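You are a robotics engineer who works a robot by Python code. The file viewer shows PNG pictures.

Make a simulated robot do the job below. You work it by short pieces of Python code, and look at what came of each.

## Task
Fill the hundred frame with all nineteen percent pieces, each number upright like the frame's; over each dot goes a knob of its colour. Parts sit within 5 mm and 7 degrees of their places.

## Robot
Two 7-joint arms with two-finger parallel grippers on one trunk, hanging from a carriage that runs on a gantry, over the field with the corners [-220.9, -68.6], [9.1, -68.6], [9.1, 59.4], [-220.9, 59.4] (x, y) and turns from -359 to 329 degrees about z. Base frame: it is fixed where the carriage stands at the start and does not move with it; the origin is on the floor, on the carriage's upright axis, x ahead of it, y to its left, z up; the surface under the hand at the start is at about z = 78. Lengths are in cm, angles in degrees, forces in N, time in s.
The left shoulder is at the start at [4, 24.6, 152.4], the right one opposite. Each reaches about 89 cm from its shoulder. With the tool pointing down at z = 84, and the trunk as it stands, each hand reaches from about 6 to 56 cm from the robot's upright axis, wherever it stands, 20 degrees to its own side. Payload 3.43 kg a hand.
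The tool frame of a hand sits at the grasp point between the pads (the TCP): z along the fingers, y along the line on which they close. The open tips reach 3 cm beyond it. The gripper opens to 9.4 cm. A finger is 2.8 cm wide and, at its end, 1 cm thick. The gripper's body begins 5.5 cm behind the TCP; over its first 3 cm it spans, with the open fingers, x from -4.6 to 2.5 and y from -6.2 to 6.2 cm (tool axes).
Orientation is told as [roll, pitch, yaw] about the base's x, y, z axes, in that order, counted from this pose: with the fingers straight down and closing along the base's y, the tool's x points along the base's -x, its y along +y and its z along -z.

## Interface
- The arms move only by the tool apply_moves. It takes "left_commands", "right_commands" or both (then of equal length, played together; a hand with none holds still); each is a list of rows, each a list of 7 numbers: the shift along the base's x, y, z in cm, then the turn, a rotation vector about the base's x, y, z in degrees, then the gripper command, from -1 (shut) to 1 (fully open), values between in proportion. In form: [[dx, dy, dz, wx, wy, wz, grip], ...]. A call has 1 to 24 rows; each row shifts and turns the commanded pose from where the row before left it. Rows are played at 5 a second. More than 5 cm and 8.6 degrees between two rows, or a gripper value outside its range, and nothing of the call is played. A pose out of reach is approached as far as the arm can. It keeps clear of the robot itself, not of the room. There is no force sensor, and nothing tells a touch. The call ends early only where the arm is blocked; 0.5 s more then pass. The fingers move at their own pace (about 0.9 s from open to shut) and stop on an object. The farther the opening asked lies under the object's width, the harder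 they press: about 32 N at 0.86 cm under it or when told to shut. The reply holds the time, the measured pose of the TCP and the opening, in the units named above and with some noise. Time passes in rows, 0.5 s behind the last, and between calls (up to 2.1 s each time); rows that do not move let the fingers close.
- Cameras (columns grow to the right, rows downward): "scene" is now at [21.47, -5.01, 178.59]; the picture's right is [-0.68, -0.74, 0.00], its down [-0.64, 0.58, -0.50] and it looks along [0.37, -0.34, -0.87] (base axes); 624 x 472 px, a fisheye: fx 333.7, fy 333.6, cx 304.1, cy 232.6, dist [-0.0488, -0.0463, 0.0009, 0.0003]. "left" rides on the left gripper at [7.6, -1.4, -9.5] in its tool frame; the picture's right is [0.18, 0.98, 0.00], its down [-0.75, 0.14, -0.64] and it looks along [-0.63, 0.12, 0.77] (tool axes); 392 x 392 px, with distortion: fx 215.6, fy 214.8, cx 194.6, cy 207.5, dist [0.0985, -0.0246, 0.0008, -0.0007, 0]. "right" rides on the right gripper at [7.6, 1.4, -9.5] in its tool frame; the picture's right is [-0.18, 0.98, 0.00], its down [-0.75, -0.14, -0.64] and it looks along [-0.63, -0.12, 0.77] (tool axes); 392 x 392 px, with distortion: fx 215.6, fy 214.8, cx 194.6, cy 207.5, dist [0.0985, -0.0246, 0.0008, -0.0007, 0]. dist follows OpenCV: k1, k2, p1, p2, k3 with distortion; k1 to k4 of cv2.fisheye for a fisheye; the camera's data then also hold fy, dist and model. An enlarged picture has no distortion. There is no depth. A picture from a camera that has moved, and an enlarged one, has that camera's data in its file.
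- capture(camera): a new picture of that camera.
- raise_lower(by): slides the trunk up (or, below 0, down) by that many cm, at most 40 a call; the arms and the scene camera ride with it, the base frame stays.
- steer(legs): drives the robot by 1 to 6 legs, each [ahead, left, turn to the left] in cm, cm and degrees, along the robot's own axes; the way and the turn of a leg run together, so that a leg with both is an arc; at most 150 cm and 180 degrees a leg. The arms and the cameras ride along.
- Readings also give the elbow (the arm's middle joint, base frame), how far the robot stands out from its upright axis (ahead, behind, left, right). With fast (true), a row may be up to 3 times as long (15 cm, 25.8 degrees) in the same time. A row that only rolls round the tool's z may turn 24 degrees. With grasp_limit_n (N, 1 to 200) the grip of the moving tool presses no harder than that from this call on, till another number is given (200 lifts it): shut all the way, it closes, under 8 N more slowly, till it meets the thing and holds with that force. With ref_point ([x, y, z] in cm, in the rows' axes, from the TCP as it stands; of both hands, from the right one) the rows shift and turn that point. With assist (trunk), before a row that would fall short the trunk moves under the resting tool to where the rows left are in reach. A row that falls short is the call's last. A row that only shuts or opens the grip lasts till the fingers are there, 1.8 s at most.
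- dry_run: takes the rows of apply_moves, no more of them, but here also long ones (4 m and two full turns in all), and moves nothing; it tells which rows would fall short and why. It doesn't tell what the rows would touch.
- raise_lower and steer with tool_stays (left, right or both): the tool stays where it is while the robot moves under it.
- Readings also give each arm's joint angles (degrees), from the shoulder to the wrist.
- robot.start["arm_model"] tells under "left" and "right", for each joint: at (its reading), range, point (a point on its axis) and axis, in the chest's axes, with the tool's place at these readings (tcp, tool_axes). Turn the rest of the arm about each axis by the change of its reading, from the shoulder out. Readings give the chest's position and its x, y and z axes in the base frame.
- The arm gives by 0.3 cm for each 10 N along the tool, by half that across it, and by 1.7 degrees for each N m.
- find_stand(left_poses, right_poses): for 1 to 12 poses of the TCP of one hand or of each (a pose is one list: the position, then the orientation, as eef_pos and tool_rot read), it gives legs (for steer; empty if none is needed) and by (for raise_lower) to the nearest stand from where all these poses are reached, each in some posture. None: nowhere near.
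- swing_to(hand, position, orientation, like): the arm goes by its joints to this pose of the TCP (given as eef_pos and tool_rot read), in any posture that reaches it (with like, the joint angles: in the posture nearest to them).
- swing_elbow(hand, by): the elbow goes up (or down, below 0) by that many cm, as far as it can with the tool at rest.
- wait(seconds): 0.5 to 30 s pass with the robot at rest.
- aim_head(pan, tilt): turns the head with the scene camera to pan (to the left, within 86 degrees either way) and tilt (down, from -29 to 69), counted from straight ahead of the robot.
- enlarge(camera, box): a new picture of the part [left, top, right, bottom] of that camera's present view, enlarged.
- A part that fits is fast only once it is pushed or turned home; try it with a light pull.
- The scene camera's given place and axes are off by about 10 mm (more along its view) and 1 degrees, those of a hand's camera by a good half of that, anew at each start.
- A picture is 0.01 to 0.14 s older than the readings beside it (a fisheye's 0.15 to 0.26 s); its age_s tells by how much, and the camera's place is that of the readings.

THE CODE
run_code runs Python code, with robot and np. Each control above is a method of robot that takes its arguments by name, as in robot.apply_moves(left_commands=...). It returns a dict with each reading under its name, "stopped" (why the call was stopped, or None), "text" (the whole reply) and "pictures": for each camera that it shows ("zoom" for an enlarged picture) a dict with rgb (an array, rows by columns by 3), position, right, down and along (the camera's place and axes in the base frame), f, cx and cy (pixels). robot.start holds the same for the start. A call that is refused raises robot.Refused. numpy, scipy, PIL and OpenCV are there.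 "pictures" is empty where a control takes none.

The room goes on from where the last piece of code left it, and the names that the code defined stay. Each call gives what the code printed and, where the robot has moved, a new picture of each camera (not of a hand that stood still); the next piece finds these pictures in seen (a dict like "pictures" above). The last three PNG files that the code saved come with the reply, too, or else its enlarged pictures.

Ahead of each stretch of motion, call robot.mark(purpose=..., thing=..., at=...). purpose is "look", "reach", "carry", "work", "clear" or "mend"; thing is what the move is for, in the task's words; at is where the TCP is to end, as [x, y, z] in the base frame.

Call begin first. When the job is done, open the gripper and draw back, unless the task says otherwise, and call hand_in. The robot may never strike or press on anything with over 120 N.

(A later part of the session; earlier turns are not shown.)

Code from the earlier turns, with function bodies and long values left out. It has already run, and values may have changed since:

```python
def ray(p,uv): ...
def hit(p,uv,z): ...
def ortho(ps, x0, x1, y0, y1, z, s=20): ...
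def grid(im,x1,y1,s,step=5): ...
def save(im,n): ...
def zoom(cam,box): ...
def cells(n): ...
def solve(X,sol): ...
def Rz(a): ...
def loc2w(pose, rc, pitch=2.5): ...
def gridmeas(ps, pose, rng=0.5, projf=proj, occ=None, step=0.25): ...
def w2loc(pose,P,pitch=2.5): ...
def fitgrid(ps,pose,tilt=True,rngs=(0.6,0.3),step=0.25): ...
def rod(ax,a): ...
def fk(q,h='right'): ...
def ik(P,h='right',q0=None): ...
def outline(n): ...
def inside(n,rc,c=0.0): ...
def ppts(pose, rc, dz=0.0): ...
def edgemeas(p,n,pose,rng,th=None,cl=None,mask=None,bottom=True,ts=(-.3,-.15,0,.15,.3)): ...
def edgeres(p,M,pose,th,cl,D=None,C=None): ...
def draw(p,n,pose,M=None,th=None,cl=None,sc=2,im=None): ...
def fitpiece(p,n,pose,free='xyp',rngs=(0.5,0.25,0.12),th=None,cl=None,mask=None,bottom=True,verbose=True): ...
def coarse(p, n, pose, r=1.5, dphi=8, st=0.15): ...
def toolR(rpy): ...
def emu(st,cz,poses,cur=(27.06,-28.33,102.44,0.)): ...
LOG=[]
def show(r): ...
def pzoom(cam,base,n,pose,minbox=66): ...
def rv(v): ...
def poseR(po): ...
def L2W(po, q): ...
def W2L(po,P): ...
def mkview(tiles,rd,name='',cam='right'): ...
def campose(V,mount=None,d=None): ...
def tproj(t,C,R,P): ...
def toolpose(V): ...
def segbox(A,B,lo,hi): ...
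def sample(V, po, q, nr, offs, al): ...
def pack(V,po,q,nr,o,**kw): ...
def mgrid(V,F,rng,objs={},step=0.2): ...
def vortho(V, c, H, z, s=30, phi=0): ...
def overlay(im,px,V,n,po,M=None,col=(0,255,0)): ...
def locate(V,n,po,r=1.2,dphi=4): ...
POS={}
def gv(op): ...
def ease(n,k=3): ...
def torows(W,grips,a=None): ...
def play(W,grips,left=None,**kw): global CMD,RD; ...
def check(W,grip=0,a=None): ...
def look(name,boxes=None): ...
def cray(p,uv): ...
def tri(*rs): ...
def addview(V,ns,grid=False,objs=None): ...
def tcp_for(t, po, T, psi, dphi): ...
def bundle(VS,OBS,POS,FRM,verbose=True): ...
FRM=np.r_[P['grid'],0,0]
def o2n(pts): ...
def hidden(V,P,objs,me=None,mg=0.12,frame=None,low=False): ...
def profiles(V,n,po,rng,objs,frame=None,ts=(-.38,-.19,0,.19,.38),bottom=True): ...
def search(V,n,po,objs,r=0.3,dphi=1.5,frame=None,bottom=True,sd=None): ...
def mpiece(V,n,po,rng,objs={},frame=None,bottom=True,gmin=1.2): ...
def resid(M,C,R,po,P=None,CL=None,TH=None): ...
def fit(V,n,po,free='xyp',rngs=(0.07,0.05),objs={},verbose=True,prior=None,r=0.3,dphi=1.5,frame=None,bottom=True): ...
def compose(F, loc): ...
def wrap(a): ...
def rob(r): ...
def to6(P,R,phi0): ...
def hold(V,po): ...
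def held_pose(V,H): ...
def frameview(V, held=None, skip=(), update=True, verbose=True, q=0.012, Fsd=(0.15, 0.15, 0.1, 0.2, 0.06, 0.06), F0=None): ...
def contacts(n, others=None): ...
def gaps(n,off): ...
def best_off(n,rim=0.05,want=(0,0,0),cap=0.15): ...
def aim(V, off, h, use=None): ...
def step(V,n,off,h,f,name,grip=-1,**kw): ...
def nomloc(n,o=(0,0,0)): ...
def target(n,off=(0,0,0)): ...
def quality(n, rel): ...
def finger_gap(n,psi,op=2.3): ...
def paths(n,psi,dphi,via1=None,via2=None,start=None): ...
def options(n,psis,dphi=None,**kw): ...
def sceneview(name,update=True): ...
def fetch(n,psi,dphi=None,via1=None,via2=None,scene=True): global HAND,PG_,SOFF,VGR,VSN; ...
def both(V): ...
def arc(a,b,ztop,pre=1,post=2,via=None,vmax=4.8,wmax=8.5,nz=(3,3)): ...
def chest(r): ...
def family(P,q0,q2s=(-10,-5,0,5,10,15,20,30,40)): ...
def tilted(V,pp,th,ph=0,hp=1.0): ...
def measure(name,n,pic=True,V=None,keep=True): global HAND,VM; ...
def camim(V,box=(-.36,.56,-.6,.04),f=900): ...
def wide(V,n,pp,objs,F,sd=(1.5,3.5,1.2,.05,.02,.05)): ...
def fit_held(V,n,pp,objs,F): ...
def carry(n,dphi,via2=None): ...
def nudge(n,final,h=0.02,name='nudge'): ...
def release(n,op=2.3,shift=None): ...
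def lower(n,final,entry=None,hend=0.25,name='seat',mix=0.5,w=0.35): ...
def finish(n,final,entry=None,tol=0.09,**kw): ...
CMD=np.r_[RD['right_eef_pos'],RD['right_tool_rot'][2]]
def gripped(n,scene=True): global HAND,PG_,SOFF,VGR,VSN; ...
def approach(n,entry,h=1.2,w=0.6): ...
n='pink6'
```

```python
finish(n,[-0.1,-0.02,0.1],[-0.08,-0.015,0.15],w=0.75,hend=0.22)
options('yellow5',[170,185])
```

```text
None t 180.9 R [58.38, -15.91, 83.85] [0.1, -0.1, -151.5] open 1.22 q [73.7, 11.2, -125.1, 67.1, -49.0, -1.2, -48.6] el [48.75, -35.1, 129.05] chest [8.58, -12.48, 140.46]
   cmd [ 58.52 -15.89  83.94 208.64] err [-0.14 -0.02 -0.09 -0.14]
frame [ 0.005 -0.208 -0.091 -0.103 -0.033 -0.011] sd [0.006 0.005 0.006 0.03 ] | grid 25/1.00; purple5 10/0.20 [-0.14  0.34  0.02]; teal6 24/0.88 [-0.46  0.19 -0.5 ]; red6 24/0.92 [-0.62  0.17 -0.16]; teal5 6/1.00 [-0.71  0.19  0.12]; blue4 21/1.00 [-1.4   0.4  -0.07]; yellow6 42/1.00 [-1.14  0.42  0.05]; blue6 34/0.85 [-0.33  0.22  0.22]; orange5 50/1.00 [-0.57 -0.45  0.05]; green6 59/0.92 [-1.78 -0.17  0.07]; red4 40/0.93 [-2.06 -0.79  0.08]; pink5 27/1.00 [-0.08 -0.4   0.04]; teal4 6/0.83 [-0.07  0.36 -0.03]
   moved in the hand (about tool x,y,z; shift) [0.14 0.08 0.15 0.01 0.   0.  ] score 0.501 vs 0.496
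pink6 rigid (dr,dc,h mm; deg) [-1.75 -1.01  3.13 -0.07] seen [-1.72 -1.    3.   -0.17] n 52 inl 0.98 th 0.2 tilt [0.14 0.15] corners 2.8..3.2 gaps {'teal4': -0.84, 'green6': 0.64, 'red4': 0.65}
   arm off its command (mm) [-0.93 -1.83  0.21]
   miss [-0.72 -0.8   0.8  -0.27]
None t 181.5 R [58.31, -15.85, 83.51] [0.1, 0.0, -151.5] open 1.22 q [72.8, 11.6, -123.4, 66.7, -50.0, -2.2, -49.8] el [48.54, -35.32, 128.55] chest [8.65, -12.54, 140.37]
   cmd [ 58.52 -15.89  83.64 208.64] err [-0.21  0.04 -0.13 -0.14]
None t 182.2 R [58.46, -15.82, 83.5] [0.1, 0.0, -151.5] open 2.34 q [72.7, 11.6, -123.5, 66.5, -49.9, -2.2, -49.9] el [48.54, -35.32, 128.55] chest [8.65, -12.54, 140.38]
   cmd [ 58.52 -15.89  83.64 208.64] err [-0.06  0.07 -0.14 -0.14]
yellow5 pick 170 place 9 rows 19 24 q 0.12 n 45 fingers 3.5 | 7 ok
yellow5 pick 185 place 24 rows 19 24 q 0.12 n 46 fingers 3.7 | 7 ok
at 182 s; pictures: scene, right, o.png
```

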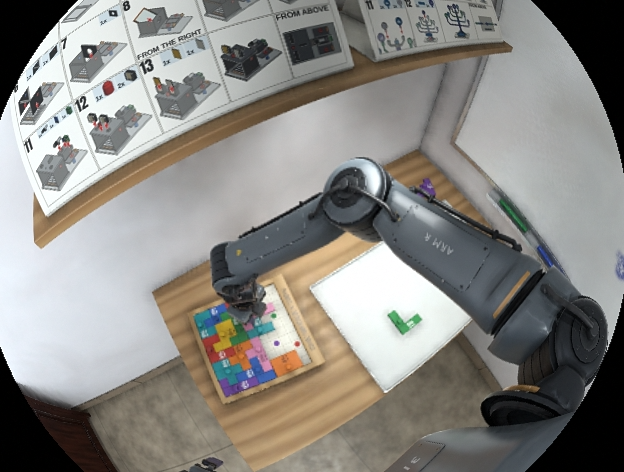

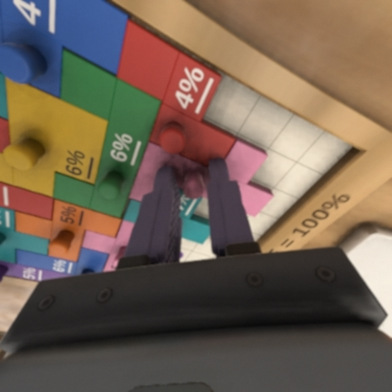

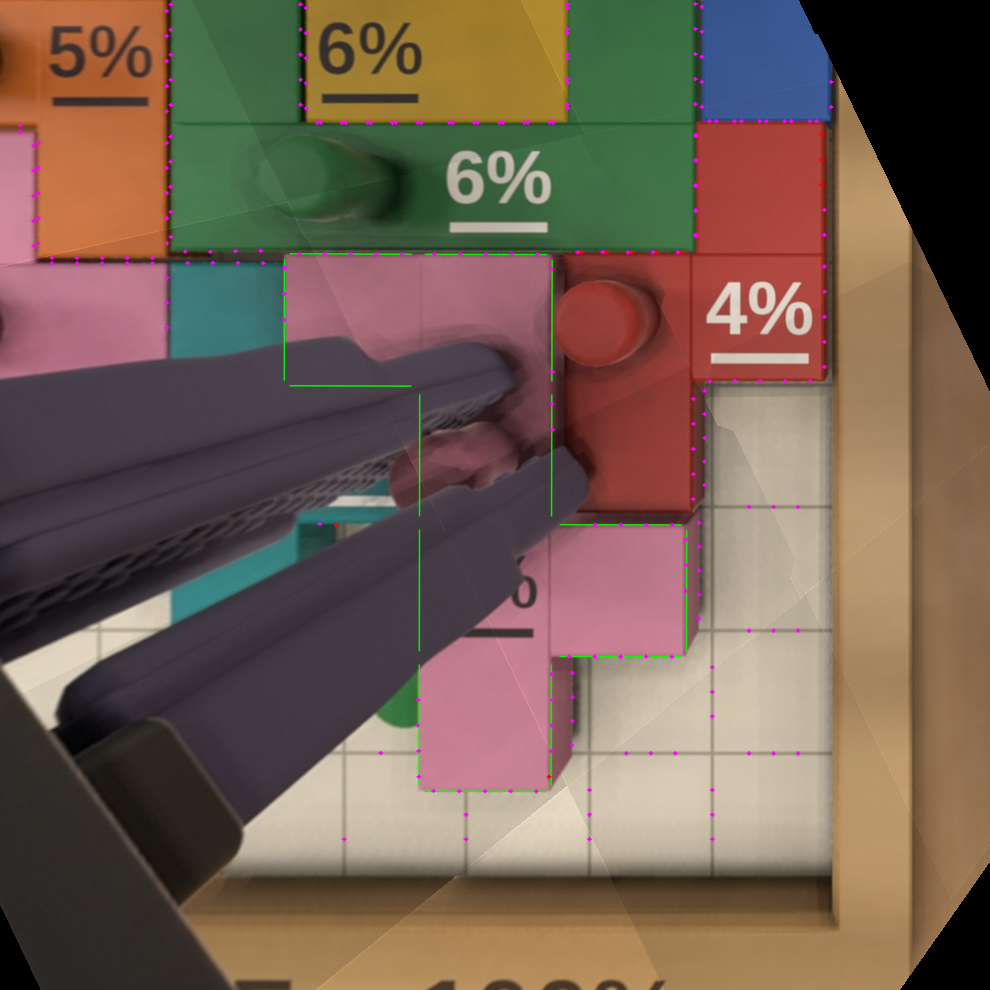

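```python
n='yellow5'; fetch(n,185)
```

```text
None t 187.1 R [53.01, -78.67, 82.45] [0.0, 0.0, -175.1] open 1.22 q [52.5, 58.2, -121.0, 32.2, -29.7, 33.4, -85.6] el [35.88, -60.91, 126.65] chest [8.67, -12.57, 140.39]
   cmd [ 52.93 -78.63  82.48 185.  ] err [ 0.08 -0.04 -0.03 -0.1 ]
yellow5  n= 65 [  52.981  -78.745   79.301 -116.984    0.       0.   ] med 0.0048 inl 1.00 sd [0.006 0.003 0.009 0.04 ]
in hand [0.004 0.037 3.384] moved [ 0.06 -0.11  0.09 -0.16] inl 1.00 n 65
frame [-0.058 -0.006  0.043  0.015 -0.005  0.051] sd [0.008 0.003 0.035 0.017] | grid 102/1.00; purple5 60/0.75 [-0.16  0.44  0.16]; teal6 60/0.67 [-0.58  0.14 -0.32]; red6 69/0.78 [-0.64  0.11 -0.15]; teal5 60/0.92 [-0.81  0.24  0.09]; blue4 45/0.89 [-1.52  0.48 -0.12]; yellow6 60/1.00 [-1.32  0.41  0.03]; blue6 69/0.72 [-0.31  0.05  0.25]; orange5 60/0.88 [-0.54 -0.49 -0.1 ]; green6 60/0.90 [-1.9  -0.19  0.07]; red4 47/0.94 [-2.11 -0.77  0.05]; pink5 60/0.68 [-0.14 -0.48  0.1 ]; orange6 50/0.88 [ 0.93 -0.02 -0.07]; teal4 60/0.97 [ 0.16 -1.07  0.16]; pink6 77/0.92 [-1.72 -1.05 -0.12]
None t 192.6 R [62.44, -21.3, 84.98] [0.0, 0.0, 24.1] open 1.22 q [57.6, 21.3, -86.0, 57.9, -66.2, -20.5, 106.5] el [45.47, -40.9, 123.19] chest [8.66, -12.54, 140.4]
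   cmd [ 62.64 -21.31  85.12  24.3 ] err [-0.2   0.01 -0.14 -0.2 ]
None t 193.0 R [62.43, -21.28, 84.98] [0.1, 0.0, 24.2] open 1.22 q [57.6, 21.3, -86.0, 57.9, -66.2, -20.5, 106.5] el [45.47, -40.9, 123.19] chest [8.65, -12.54, 140.4]
   cmd [ 62.64 -21.31  85.12  24.3 ] err [-0.21  0.03 -0.14 -0.1 ]
frame [ 0.015 -0.06  -0.072  0.003  0.007  0.001] sd [0.007 0.006 0.013 0.043] | grid 17/1.00; teal5 6/1.00 [-0.87  0.22  0.14]; blue4 30/0.97 [-1.49  0.42 -0.09]; yellow6 15/1.00 [-1.29  0.42  0.  ]; green6 36/0.94 [-1.87 -0.21  0.04]; red4 36/1.00 [-2.06 -0.83 -0.01]; teal4 40/0.85 [ 0.07 -1.05  0.04]; pink6 62/1.00 [-1.73 -0.97 -0.11]
   moved in the hand (about tool x,y,z; shift) [ 0.29 -0.57 -0.01  0.02  0.01  0.01] score 0.577 vs 0.551
yellow5 rigid (dr,dc,h mm; deg) [-2.07 -1.78 13.23 -0.06] seen [-2.03 -1.89 13.35 -0.13] n 65 inl 1.00 th 0.6 tilt [ 0.02 -0.34] corners 13.1..13.5 gaps {'rim': 2.05, 'red4': -0.39, 'pink6': -0.25}
   arm off its command (mm) [-1.48 -1.25 -1.27]
best offset [-0.52 -0.43 -0.13] {'rim': 0.59, 'red4': 1.07, 'pink6': 1.21}
at 193 s; pictures: scene, right, o.png
```

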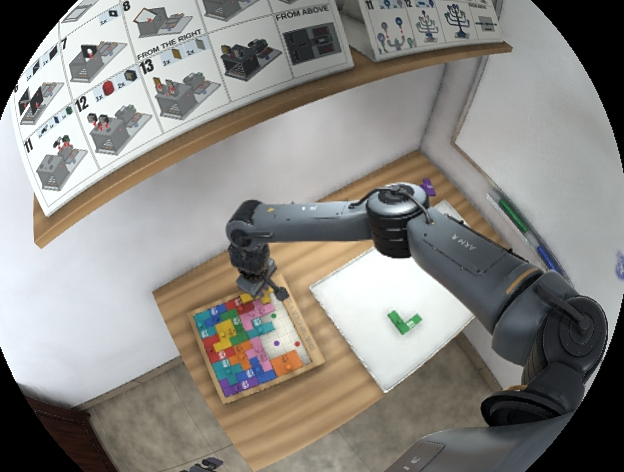

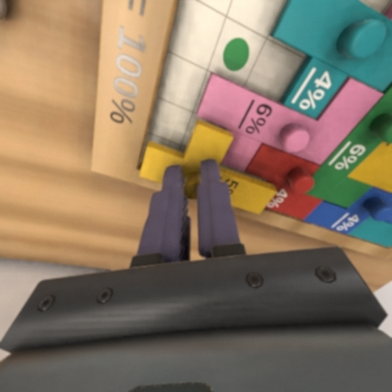

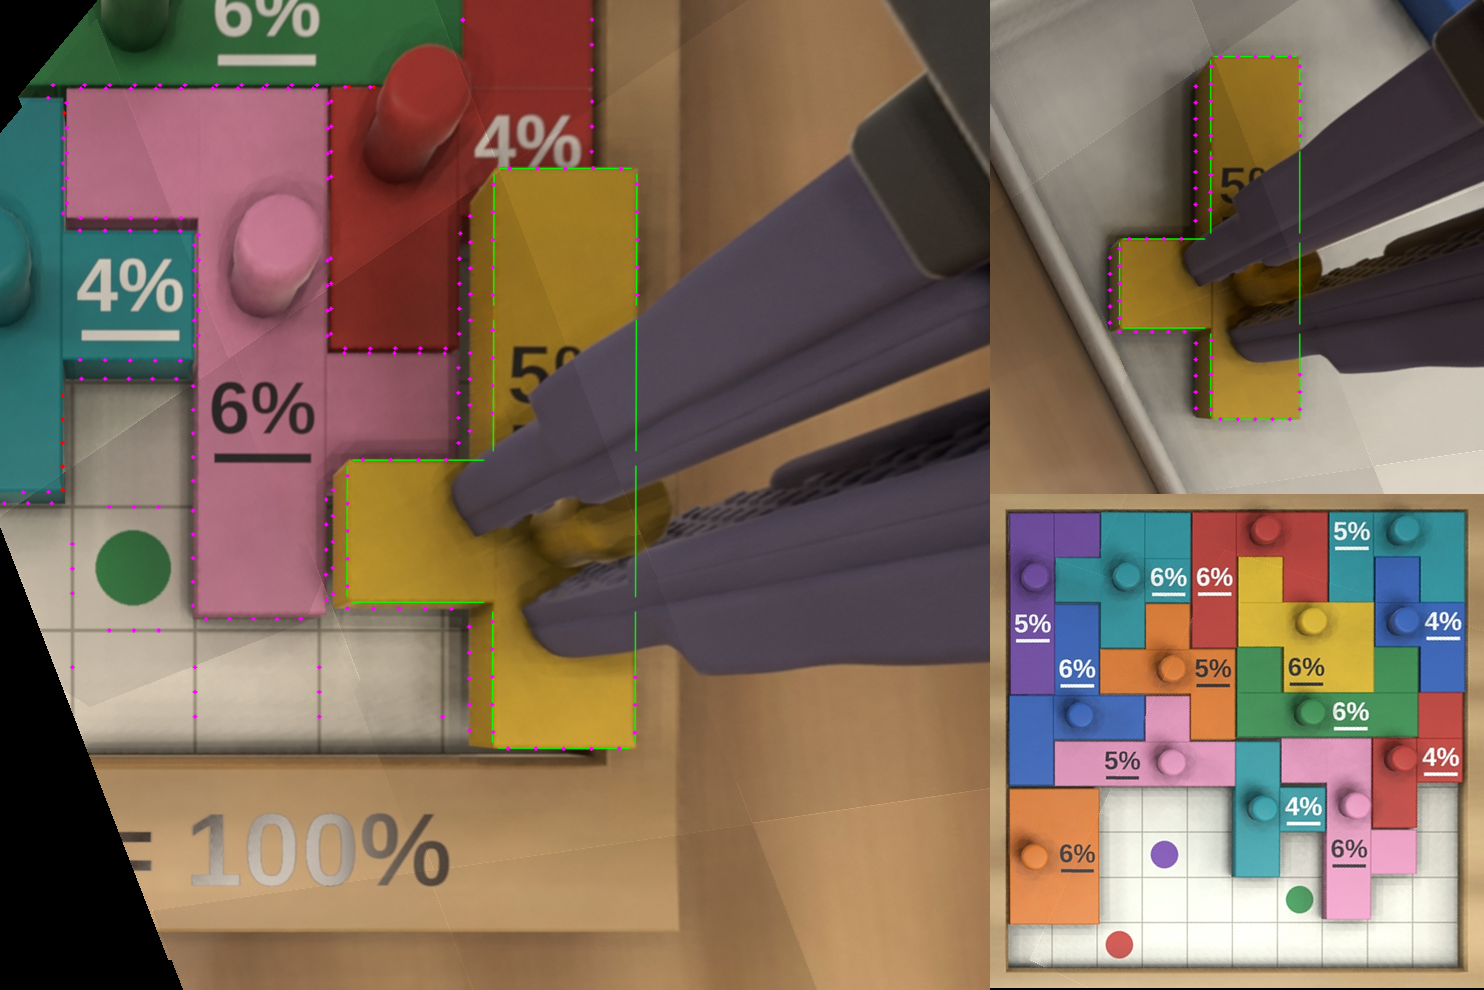

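```python
finish(n,[-0.09,0.0,0.0],[-0.07,-0.02,-0.05],w=0.75,hend=0.2,tol=0.11)
options('green5',[5,30,55])
```

```text
None t 194.7 R [62.66, -21.17, 83.84] [0.1, 0.0, 24.2] open 1.22 q [57.0, 20.4, -86.4, 55.6, -64.8, -20.0, 104.9] el [45.32, -40.32, 122.53] chest [8.65, -12.54, 140.4]
   cmd [ 62.79 -21.43  83.98  24.43] err [-0.13  0.26 -0.14 -0.23]
frame [ 0.02  -0.139  0.047 -0.085 -0.008  0.   ] sd [0.008 0.006 0.013 0.049] | grid 15/1.00; blue4 22/0.91 [-1.46  0.4  -0.09]; yellow6 11/1.00 [-1.29  0.41 -0.01]; green6 33/0.94 [-1.87 -0.22  0.06]; red4 32/1.00 [-2.04 -0.83 -0.01]; teal4 31/1.00 [ 0.06 -1.04 -0.02]; pink6 51/1.00 [-1.72 -0.94 -0.08]
   moved in the hand (about tool x,y,z; shift) [ 0.24 -0.4   0.07  0.03  0.01 -0.01] score 0.606 vs 0.591
yellow5 rigid (dr,dc,h mm; deg) [-0.96 -0.8   2.73 -0.03] seen [-0.94 -0.9   2.92 -0.15] n 51 inl 1.00 th 0.5 tilt [ 0.04 -0.38] corners 2.7..3.1 gaps {'rim': 1.04, 'red4': 0.61, 'pink6': 0.74}
   arm off its command (mm) [-1.33 -1.85 -0.42]
   miss [-0.04 -0.9   0.92 -0.15]
None t 195.2 R [62.57, -21.25, 83.45] [0.1, 0.0, 24.2] open 1.22 q [56.8, 20.1, -86.5, 54.9, -64.3, -19.9, 104.5] el [45.28, -40.06, 122.47] chest [8.65, -12.54, 140.4]
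   cmd [ 62.79 -21.43  83.69  24.43] err [-0.22  0.18 -0.24 -0.23]
None t 195.9 R [62.57, -21.26, 83.44] [-0.1, 0.2, 24.5] open 2.33 q [56.8, 20.1, -86.6, 54.9, -64.3, -19.9, 104.2] el [45.28, -40.06, 122.47] chest [8.65, -12.54, 140.4]
   cmd [ 62.79 -21.43  83.69  24.43] err [-0.22  0.17 -0.25  0.07]
green5 pick 5 place 88 rows 14 16 q 0.18 n 33 fingers 2.5 | 7 ok
green5 pick 30 place 113 rows 14 16 q 0.17 n 34 fingers 2.0 | 7 ok
green5 pick 55 place 138 rows 14 16 q 0.16 n 36 fingers 2.4 | 7 ok
at 196 s; pictures: scene, right, o.png
```

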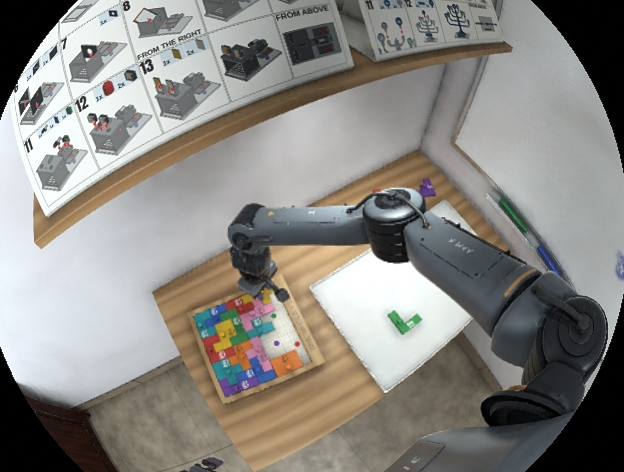

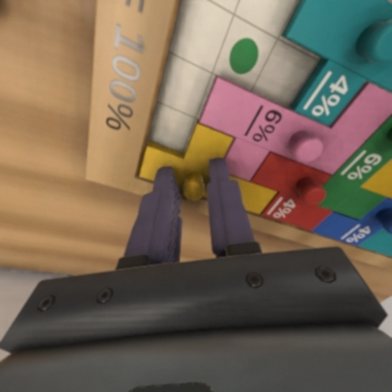

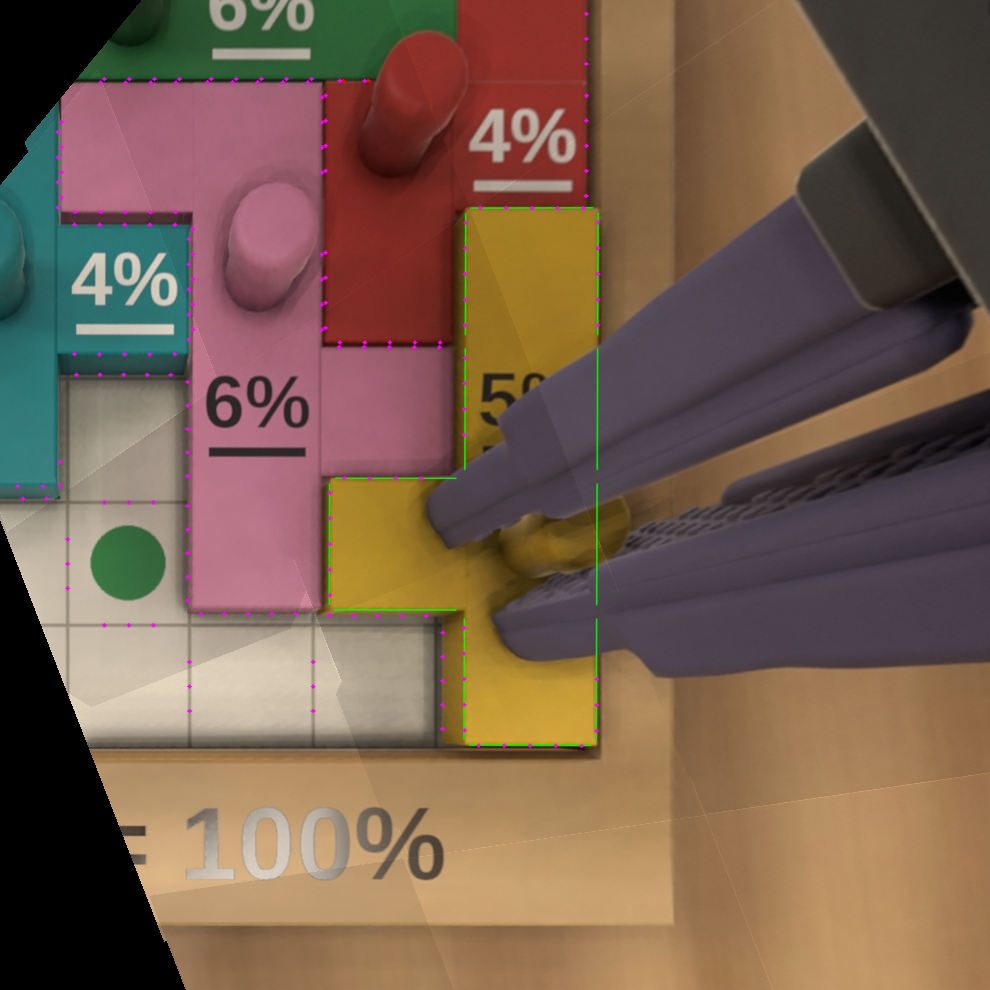

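```python
EM=np.array([-0.1,-0.04])
n='green5'; fetch(n,30)
```

```text
None t 199.9 R [35.09, -47.3, 82.53] [0.2, -0.2, 30.1] open 1.23 q [31.8, 74.6, -93.6, 110.5, -33.4, -30.5, 89.0] el [28.24, -66.62, 130.03] chest [8.55, -12.58, 140.42]
   cmd [ 35.17 -47.35  82.48  30.  ] err [-0.08  0.05  0.05  0.1 ]
green5   n= 50 [ 35.319 -47.214  79.336  -0.585   0.      0.   ] med 0.0016 inl 1.00 sd [0.005 0.004 0.012 0.061]
in hand [-0.067  0.029  3.377] moved [ 0.14  0.14  0.13 -0.57] inl 1.00 n 50
frame [-0.04  -0.025  0.028 -0.003 -0.014  0.066] sd [0.009 0.003 0.037 0.027] | grid 84/1.00; purple5 60/0.77 [-0.17  0.33  0.22]; teal6 60/0.67 [-0.61  0.09 -0.29]; red6 69/0.80 [-0.69  0.07 -0.13]; teal5 60/0.92 [-0.89  0.23  0.1 ]; blue4 45/0.87 [-1.58  0.48 -0.09]; yellow6 60/1.00 [-1.37  0.39  0.05]; blue6 69/0.72 [-0.32  0.05  0.31]; orange5 60/0.88 [-0.57 -0.53 -0.1 ]; green6 60/0.87 [-1.94 -0.2   0.08]; red4 46/0.85 [-2.18 -0.97 -0.37]; pink5 60/0.70 [-0.16 -0.5   0.13]; orange6 50/0.90 [ 0.95 -0.05 -0.05]; teal4 60/1.00 [ 0.15 -1.1   0.2 ]; pink6 77/1.00 [-1.72 -1.03 -0.16]; yellow5 62/1.00 [-0.88 -0.78  0.19]
None t 203.6 R [55.29, -20.55, 85.01] [-0.1, -0.1, 112.9] open 1.23 q [58.2, 27.4, -94.3, 77.7, -64.2, -23.0, 32.5] el [45.19, -44.34, 124.05] chest [8.63, -12.61, 140.55]
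   cmd [ 55.47 -20.45  85.11 113.04] err [-0.18 -0.1  -0.1  -0.14]
frame [-0.037 -0.214 -0.114 -0.006 -0.003  0.034] sd [0.005 0.005 0.007 0.032] | grid 56/1.00; teal5 3/1.00 [-0.88  0.22  0.09]; blue4 26/1.00 [-1.47  0.43 -0.09]; green6 14/0.93 [-1.9  -0.24  0.02]; red4 41/1.00 [-2.05 -0.86 -0.22]; pink5 4/0.00 [-0.08 -0.5   0.2 ]; orange6 51/0.84 [1.08 0.06 0.07]; pink6 33/0.97 [-1.71 -1.07 -0.1 ]; yellow5 46/1.00 [-0.88 -0.74  0.24]
   moved in the hand (about tool x,y,z; shift) [ 0.35 -0.92 -0.05  0.01  0.01 -0.01] score 0.521 vs 0.514
green5 rigid (dr,dc,h mm; deg) [ 0.35 -2.61 14.78 -0.15] seen [ 0.24 -2.71 15.06 -0.03] n 50 inl 1.00 th 1.0 tilt [ 0.86 -0.  ] corners 14.4..15.6 gaps {'rim': 0.01, 'yellow5': 1.58, 'pink6': 2.13, 'teal4': -1.14}
   arm off its command (mm) [ 0.34 -1.6   0.29]
best offset [ 0.08 -1.1  -0.01] {'rim': 0.2, 'yellow5': 0.99, 'pink6': 0.51, 'teal4': 0.46}
at 204 s; pictures: scene, right, o.png
```

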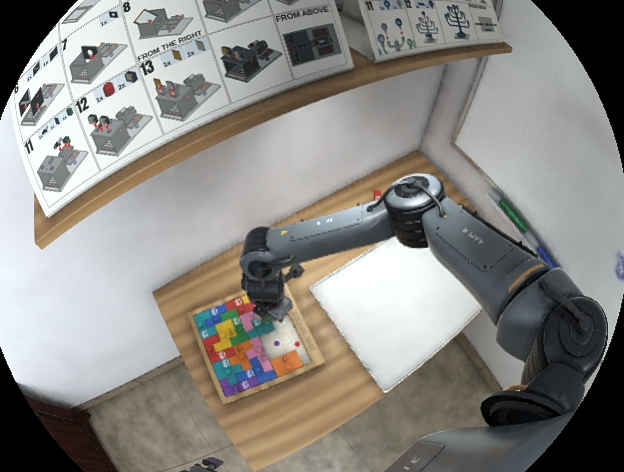

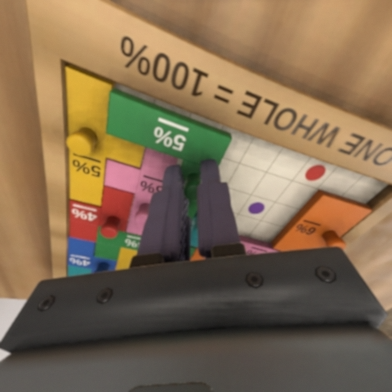

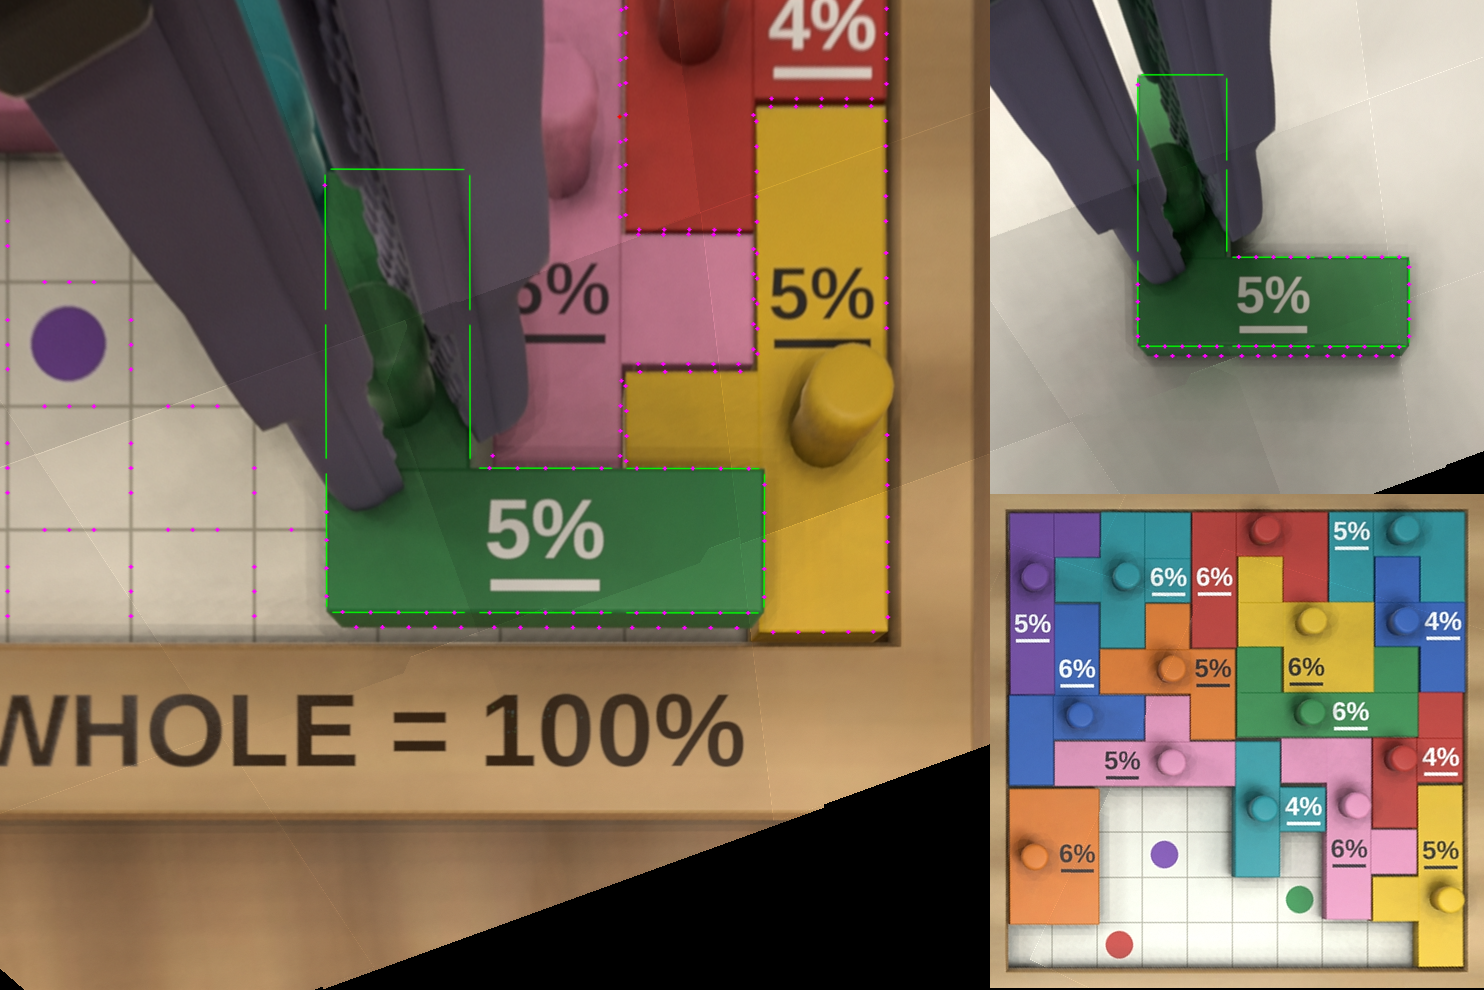

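```python
EM=np.array([-0.07,-0.13])
finish(n,[0.0,0.05,0.0],[0.01,-0.1,0.0],w=0.6,hend=0.2,tol=0.11)
options('blue5',[-5,-37],dphi=FRM[3]-POS['blue5'][3])
```

```text
None t 205.1 R [55.51, -20.59, 83.5] [-0.1, -0.1, 112.9] open 1.23 q [57.2, 26.2, -94.8, 74.4, -62.2, -22.5, 30.3] el [44.75, -43.94, 123.19] chest [8.63, -12.61, 140.55]
   cmd [ 55.77 -20.51  83.8  113.08] err [-0.26 -0.08 -0.3  -0.18]
frame [ 0.022 -0.102 -0.045 -0.011  0.026 -0.015] sd [0.006 0.005 0.008 0.032] | grid 59/1.00; blue4 14/1.00 [-1.41  0.39 -0.15]; green6 7/1.00 [-1.9  -0.29  0.03]; red4 39/0.97 [-1.92 -0.82 -0.09]; orange6 37/0.92 [1.12 0.16 0.17]; pink6 14/0.93 [-1.75 -1.07 -0.07]; yellow5 56/0.95 [-0.83 -0.46  0.42]
green5 rigid (dr,dc,h mm; deg) [ 0.21  0.51  0.01 -0.15] seen [ 0.23  0.5   0.06 -0.05] n 35 inl 1.00 th 0 tilt [ 0.11 -0.08] corners -0.0..0.1 gaps {'rim': 0.01, 'yellow5': -0.6, 'pink6': -1.08, 'teal4': 0.7}
   arm off its command (mm) [ 0.05 -1.51 -1.43]
   miss [ 0.23 -0.   -1.94 -0.05]
None t 205.9 R [55.53, -20.59, 83.5] [0.4, 0.2, 112.9] open 2.34 q [57.3, 25.8, -94.8, 73.8, -62.8, -22.3, 30.4] el [44.84, -43.25, 122.94] chest [8.63, -12.61, 140.55]
   cmd [ 55.77 -20.51  83.8  113.08] err [-0.24 -0.08 -0.3  -0.18]
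blue5 pick -5 place 159 rows 20 24 q 0.15 n 33 fingers 2.3 | 7 ok
blue5 pick -37 place 127 rows 23 24 q 0.19 n 27 fingers 1.6 | 8 ok
at 206 s; pictures: scene, right, o.png
```

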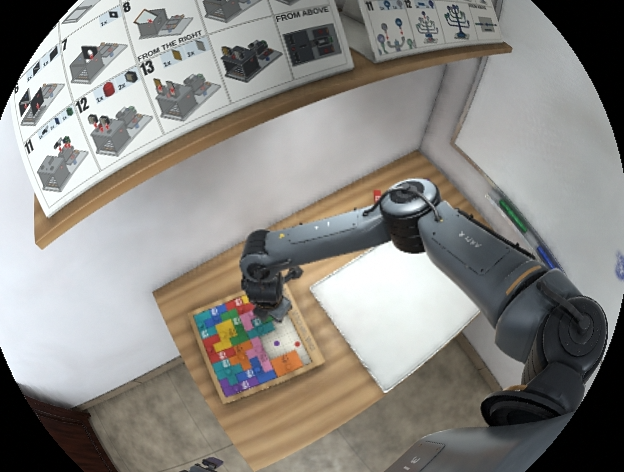

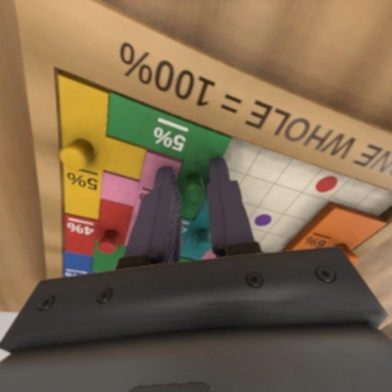

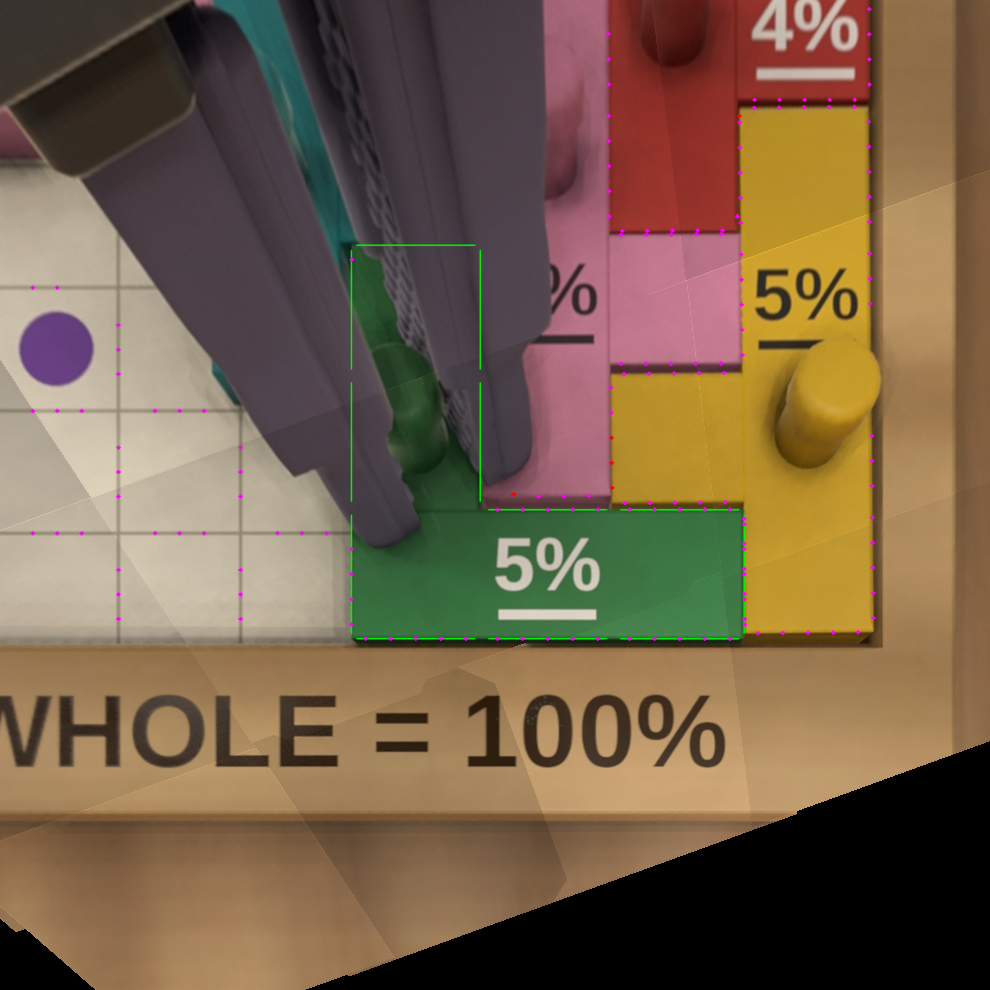

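```python
n='blue5'; fetch(n,-5,dphi=FRM[3]-POS['blue5'][3])
```

```text
None t 211.1 R [43.55, -80.95, 82.56] [0.0, 0.1, -4.9] open 1.21 q [32.8, 73.3, -90.9, 49.2, -34.4, 20.5, 91.3] el [28.33, -66.11, 129.56] chest [8.55, -12.61, 140.31]
   cmd [ 43.65 -80.84  82.48  -5.  ] err [-0.1  -0.11  0.08  0.1 ]
blue5    n= 44 [ 43.673 -81.001  79.257 -81.625   0.      0.   ] med 0.0028 inl 0.95 sd [0.006 0.004 0.012 0.067]
in hand [-0.188  0.028  3.379] moved [ 0.03 -0.16  0.05  0.3 ] inl 0.95 n 44
frame [-0.041 -0.018  0.047 -0.006 -0.029  0.052] sd [0.01  0.004 0.041 0.032] | grid 66/1.00; purple5 60/0.75 [-0.15  0.36  0.2 ]; teal6 60/0.67 [-0.58  0.09 -0.28]; red6 69/0.77 [-0.67  0.04 -0.11]; teal5 59/0.92 [-0.87  0.2   0.1 ]; blue4 45/0.82 [-1.54  0.44 -0.03]; yellow6 60/1.00 [-1.35  0.37  0.05]; blue6 69/0.71 [-0.29  0.03  0.3 ]; orange5 60/0.88 [-0.55 -0.53 -0.1 ]; green6 60/0.90 [-1.93 -0.21  0.09]; red4 47/0.98 [-2.15 -0.94 -0.24]; pink5 60/0.68 [-0.14 -0.5   0.13]; orange6 50/0.90 [ 0.96 -0.   -0.05]; teal4 60/0.98 [ 0.14 -1.1   0.05]; pink6 65/0.97 [-1.77 -0.14  0.36]; yellow5 57/1.00 [-0.96 -0.26  0.6 ]; green5 67/0.81 [ 0.21  0.59 -0.  ]
None t 216.3 R [50.77, -19.78, 84.89] [-0.2, 0.0, 159.1] open 0.0 q [57.8, 28.7, -97.5, 86.4, -63.8, -26.3, -6.4] el [44.53, -45.46, 123.56] chest [8.53, -12.57, 140.33]
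   cmd [ 50.81 -19.79  85.11 159.03] err [-0.04  0.01 -0.22  0.07]
None t 216.8 R [50.76, -19.79, 84.9] [-0.2, 0.0, 159.1] open 0.0 q [57.8, 28.7, -97.5, 86.5, -63.8, -26.4, -6.3] el [44.56, -45.16, 123.52] chest [8.53, -12.57, 140.33]
   cmd [ 50.81 -19.79  85.11 159.03] err [-0.05  0.   -0.21  0.07]
frame [ 0.057 -0.158  0.02  -0.073  0.024  0.012] sd [0.007 0.011 0.011 0.04 ] | grid 7/1.00; teal6 33/0.61 [-0.52  0.16 -0.43]; red6 32/1.00 [-0.73 -0.02 -0.05]; yellow6 19/1.00 [-1.28  0.38  0.05]; blue6 16/0.69 [-0.35  0.05  0.43]; orange5 53/0.92 [-0.58 -0.56 -0.02]; green6 36/0.97 [-1.86 -0.26  0.08]; red4 18/1.00 [-2.08 -0.84 -0.09]; pink5 33/0.94 [-0.02 -0.48  0.07]; teal4 41/1.00 [ 0.01 -1.01  0.04]; pink6 64/1.00 [-1.85 -0.14  0.36]; yellow5 12/1.00 [-0.98 -0.29  0.62]; green5 41/1.00 [ 0.21  0.54 -0.01]
   moved in the hand (about tool x,y,z; shift) [-1.61  8.58  0.15  0.15  0.02  0.02] score 0.155 vs 0.083
blue5 rigid (dr,dc,h mm; deg) [-1.47 -2.35 13.47 -0.04] seen [ 0.05  2.05 13.37 -0.04] n 23 inl 0.87 th 8.7 tilt [-4.33 -7.6 ] corners 9.6..20.5 gaps {'teal4': -2.49, 'green5': -0.93, 'rim': 0.21}
   arm off its command (mm) [-1.27 -1.04 -1.03]
best offset [ 0.05 -1.28 -0.08] {'teal4': 0.63, 'green5': 2.39, 'rim': 0.19}
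at 217 s; pictures: scene, right, o.png
```

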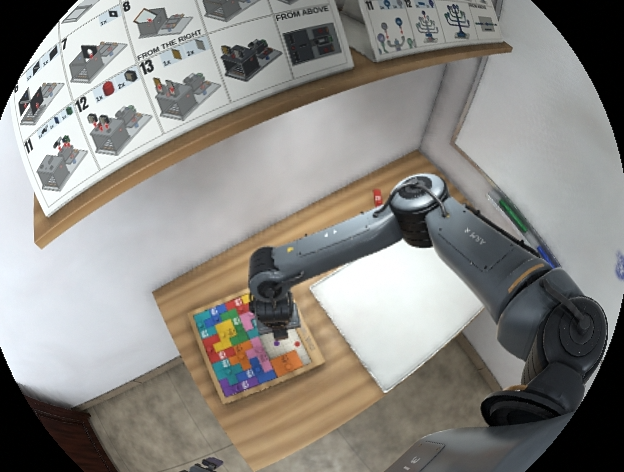

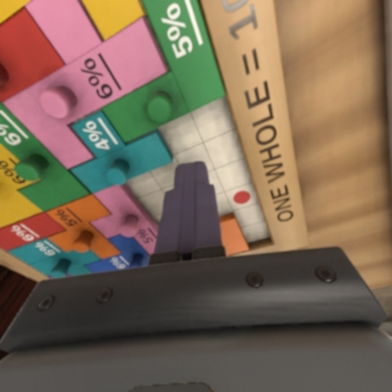

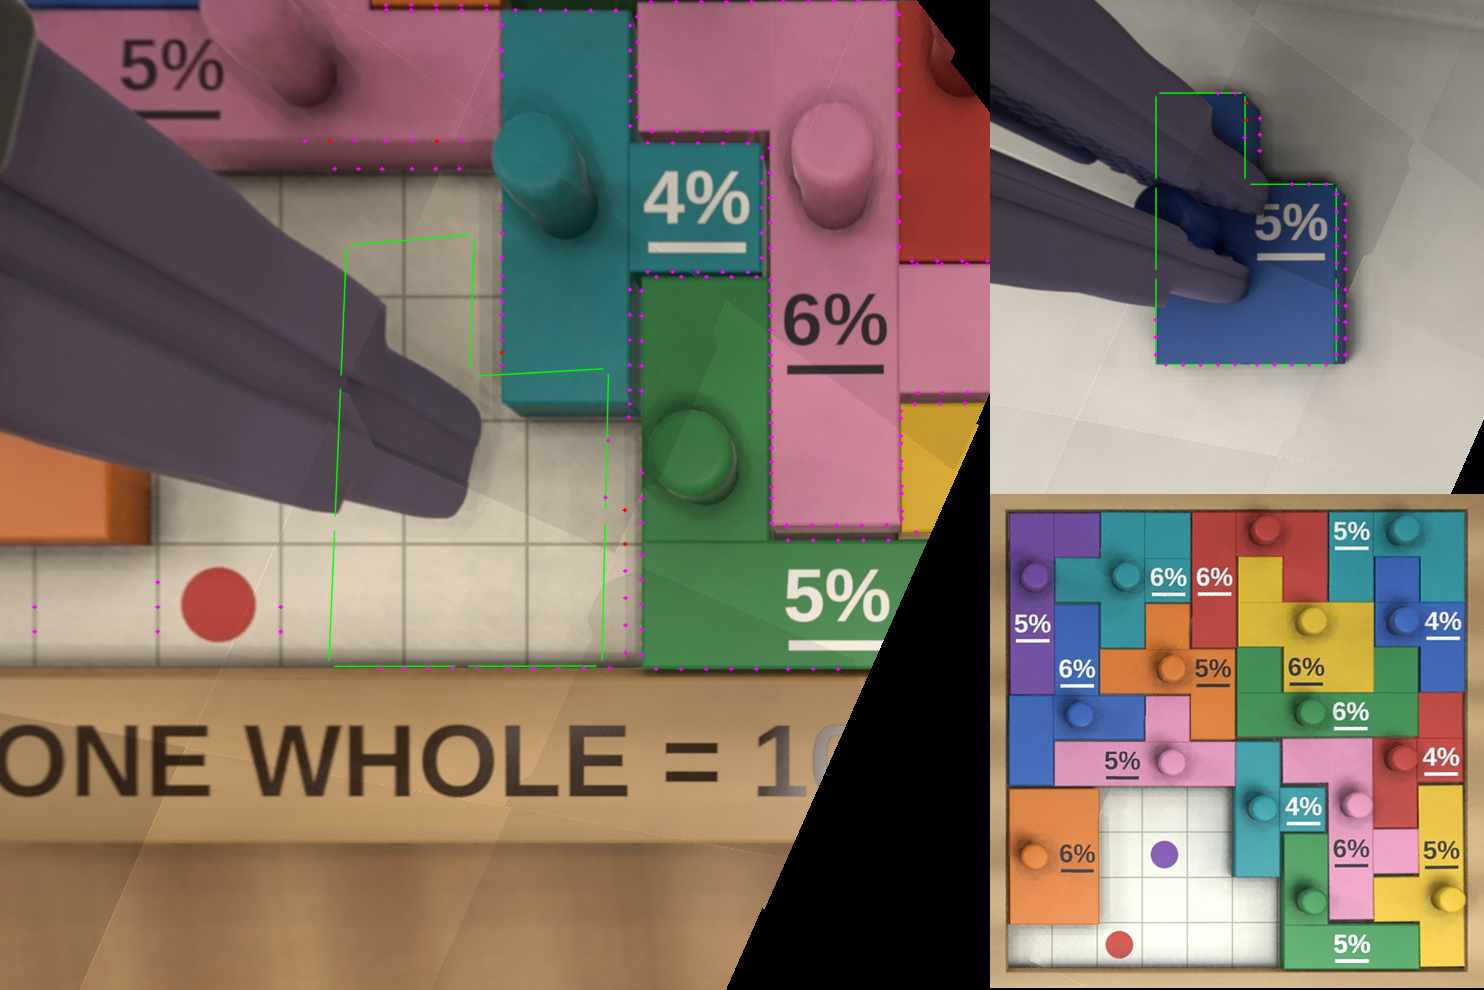

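```python
a_=zoom('scene',[330,140,530,340]); b_=zoom('scene',[200,250,460,470])
save(np.hstack([a_['rgb'],b_['rgb']]),'o.png')
print([ (l['clock'],l['right_opening']) for l in LOG[-4:]])
```

```text
[(205.9, 2.34), (211.1, 1.21), (216.3, 0.0), (216.8, 0.0)]
at 217 s; pictures: o.png
```

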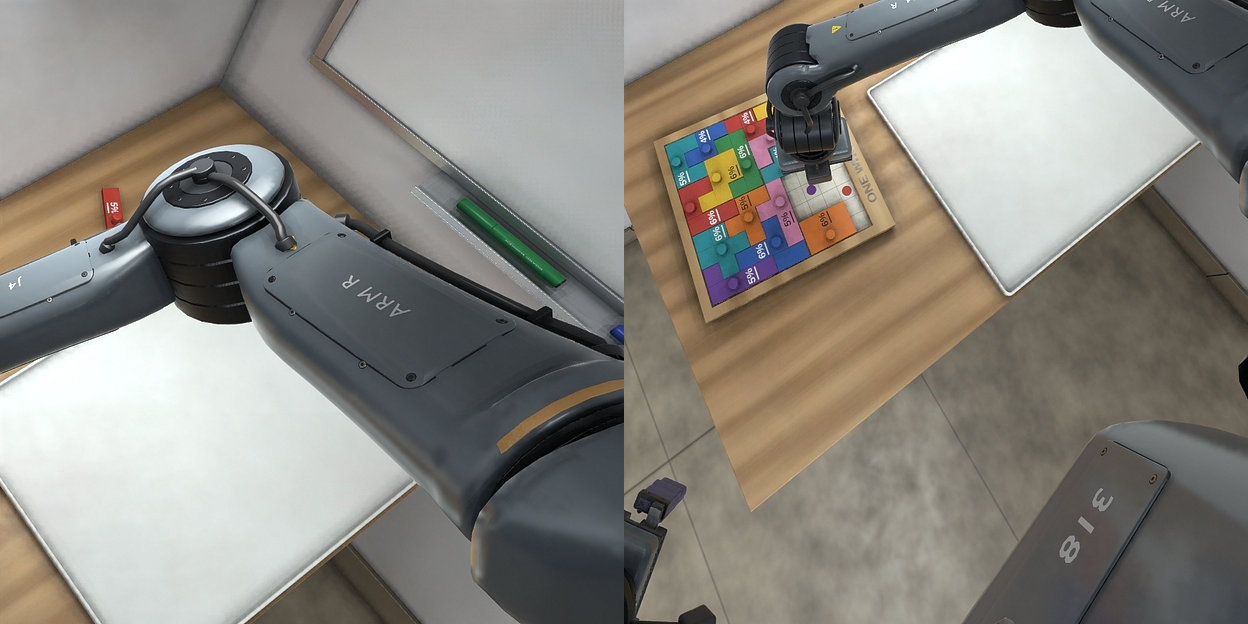

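```python
a=np.array([42.,-74,93,30])
W=arc(CMD,a,93,pre=1,post=0,nz=(3,3)); print(len(W),check(W))
robot.mark(purpose='mend',thing='blue 5% piece',at=[42.,-74.,93.])
assert check(W)=='ok'
g=np.full(len(W),gv(3.1)); g[:2]=-1
play(W,g)
V=look('find'); im,px=vortho(V,[48,-76],18,79.2,25,0); save(im,'o.png')
```

```text
19 ok
None t 221.1 R [41.93, -73.78, 92.94] [-0.1, 0.0, 30.3] open 3.13 q [45.0, 94.8, -92.3, 87.7, -43.0, 5.2, 64.1] el [22.05, -69.63, 140.11] chest [8.54, -12.57, 140.31]
   cmd [ 42. -74.  93.  30.] err [-0.07  0.22 -0.06  0.3 ]
at 221 s; pictures: scene, right, o.png
```

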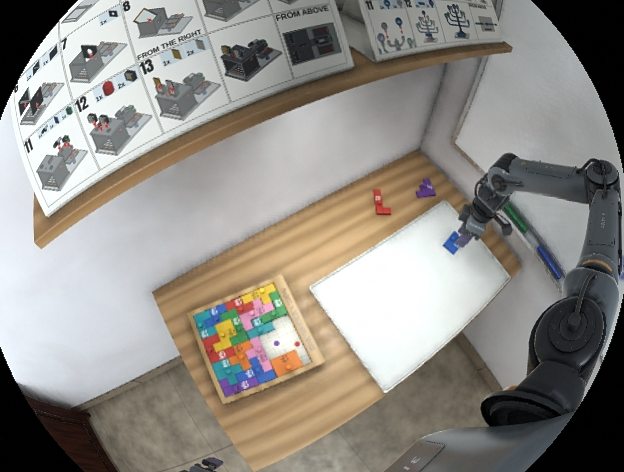

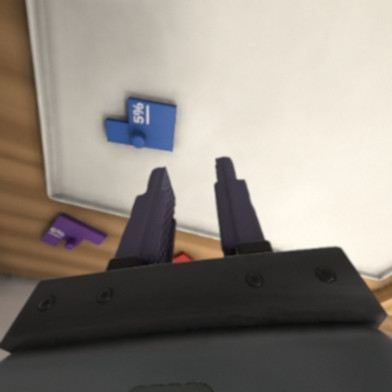

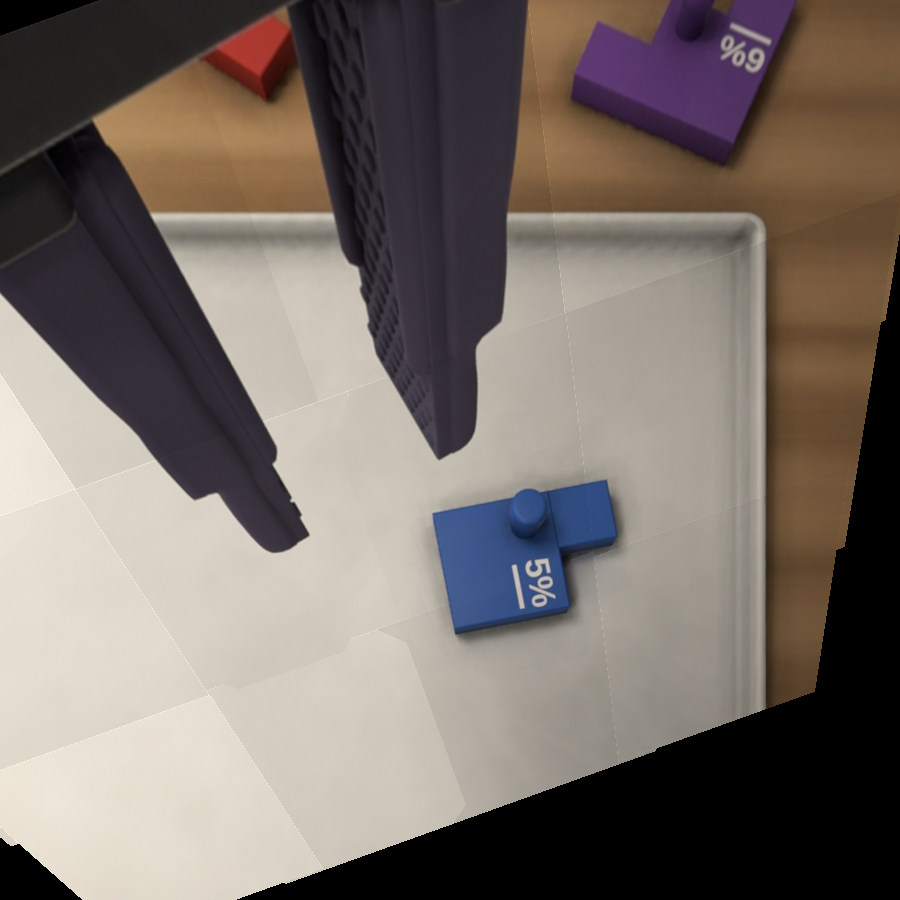

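```python
p0=locate(V,n,[44.9,-79.05,79.21,-79],dphi=4); po,M=fit(V,n,p0,'xyzp',r=0.3); 
assert np.mean(abs(M['r'])<.025)>.85
T,_=toolpose(V); POS[n]=np.r_[po[:2]+(CMD[:2]-T[:2])*0.5,79.21,po[3],0,0]; print(POS[n])
a=np.r_[POS[n][:2],79.21+3.14,0.]
f=np.array([[.15,.15,.08,.17],[.45,.45,.22,.42],[.75,.75,.4,.68],[.95,.95,.58,.9],[1,1,.74,1],[1,1,.9,1],[1,1,1,1]]); W=CMD+(a-CMD)*f
print(check(W)); assert check(W)=='ok'
robot.mark(purpose='mend',thing='blue 5% piece',at=[float(x) for x in a[:3]])
play(np.vstack([W,a]),[gv(3.1)]*7+[-1])
gripped(n,scene=False)
```

```text
blue5    n= 61 [ 45.07  -79.02   79.06  -79.029   0.      0.   ] med 0.0032 inl 1.00 sd [0.007 0.003 0.016 0.055]
[ 45.09971668 -79.0401808   79.21       -79.02933524   0.           0.        ]
ok
None t 223.4 R [45.04, -79.13, 82.58] [0.0, -0.1, 0.0] open 1.21 q [39.3, 72.8, -98.7, 52.1, -32.9, 19.1, 90.4] el [29.22, -65.94, 130.07] chest [8.55, -12.61, 140.59]
   cmd [ 45.1  -79.04  82.35   0.  ] err [-0.06 -0.09  0.23  0.  ]
blue5    n= 46 [ 45.114 -79.308  79.31  -78.866   0.      0.   ] med 0.0025 inl 0.96 sd [0.005 0.004 0.011 0.067]
in hand [-0.06   0.031  3.385] moved [ 0.01 -0.27  0.1   0.16] inl 0.96 n 46
at 223 s; pictures: scene, right, g.png
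```

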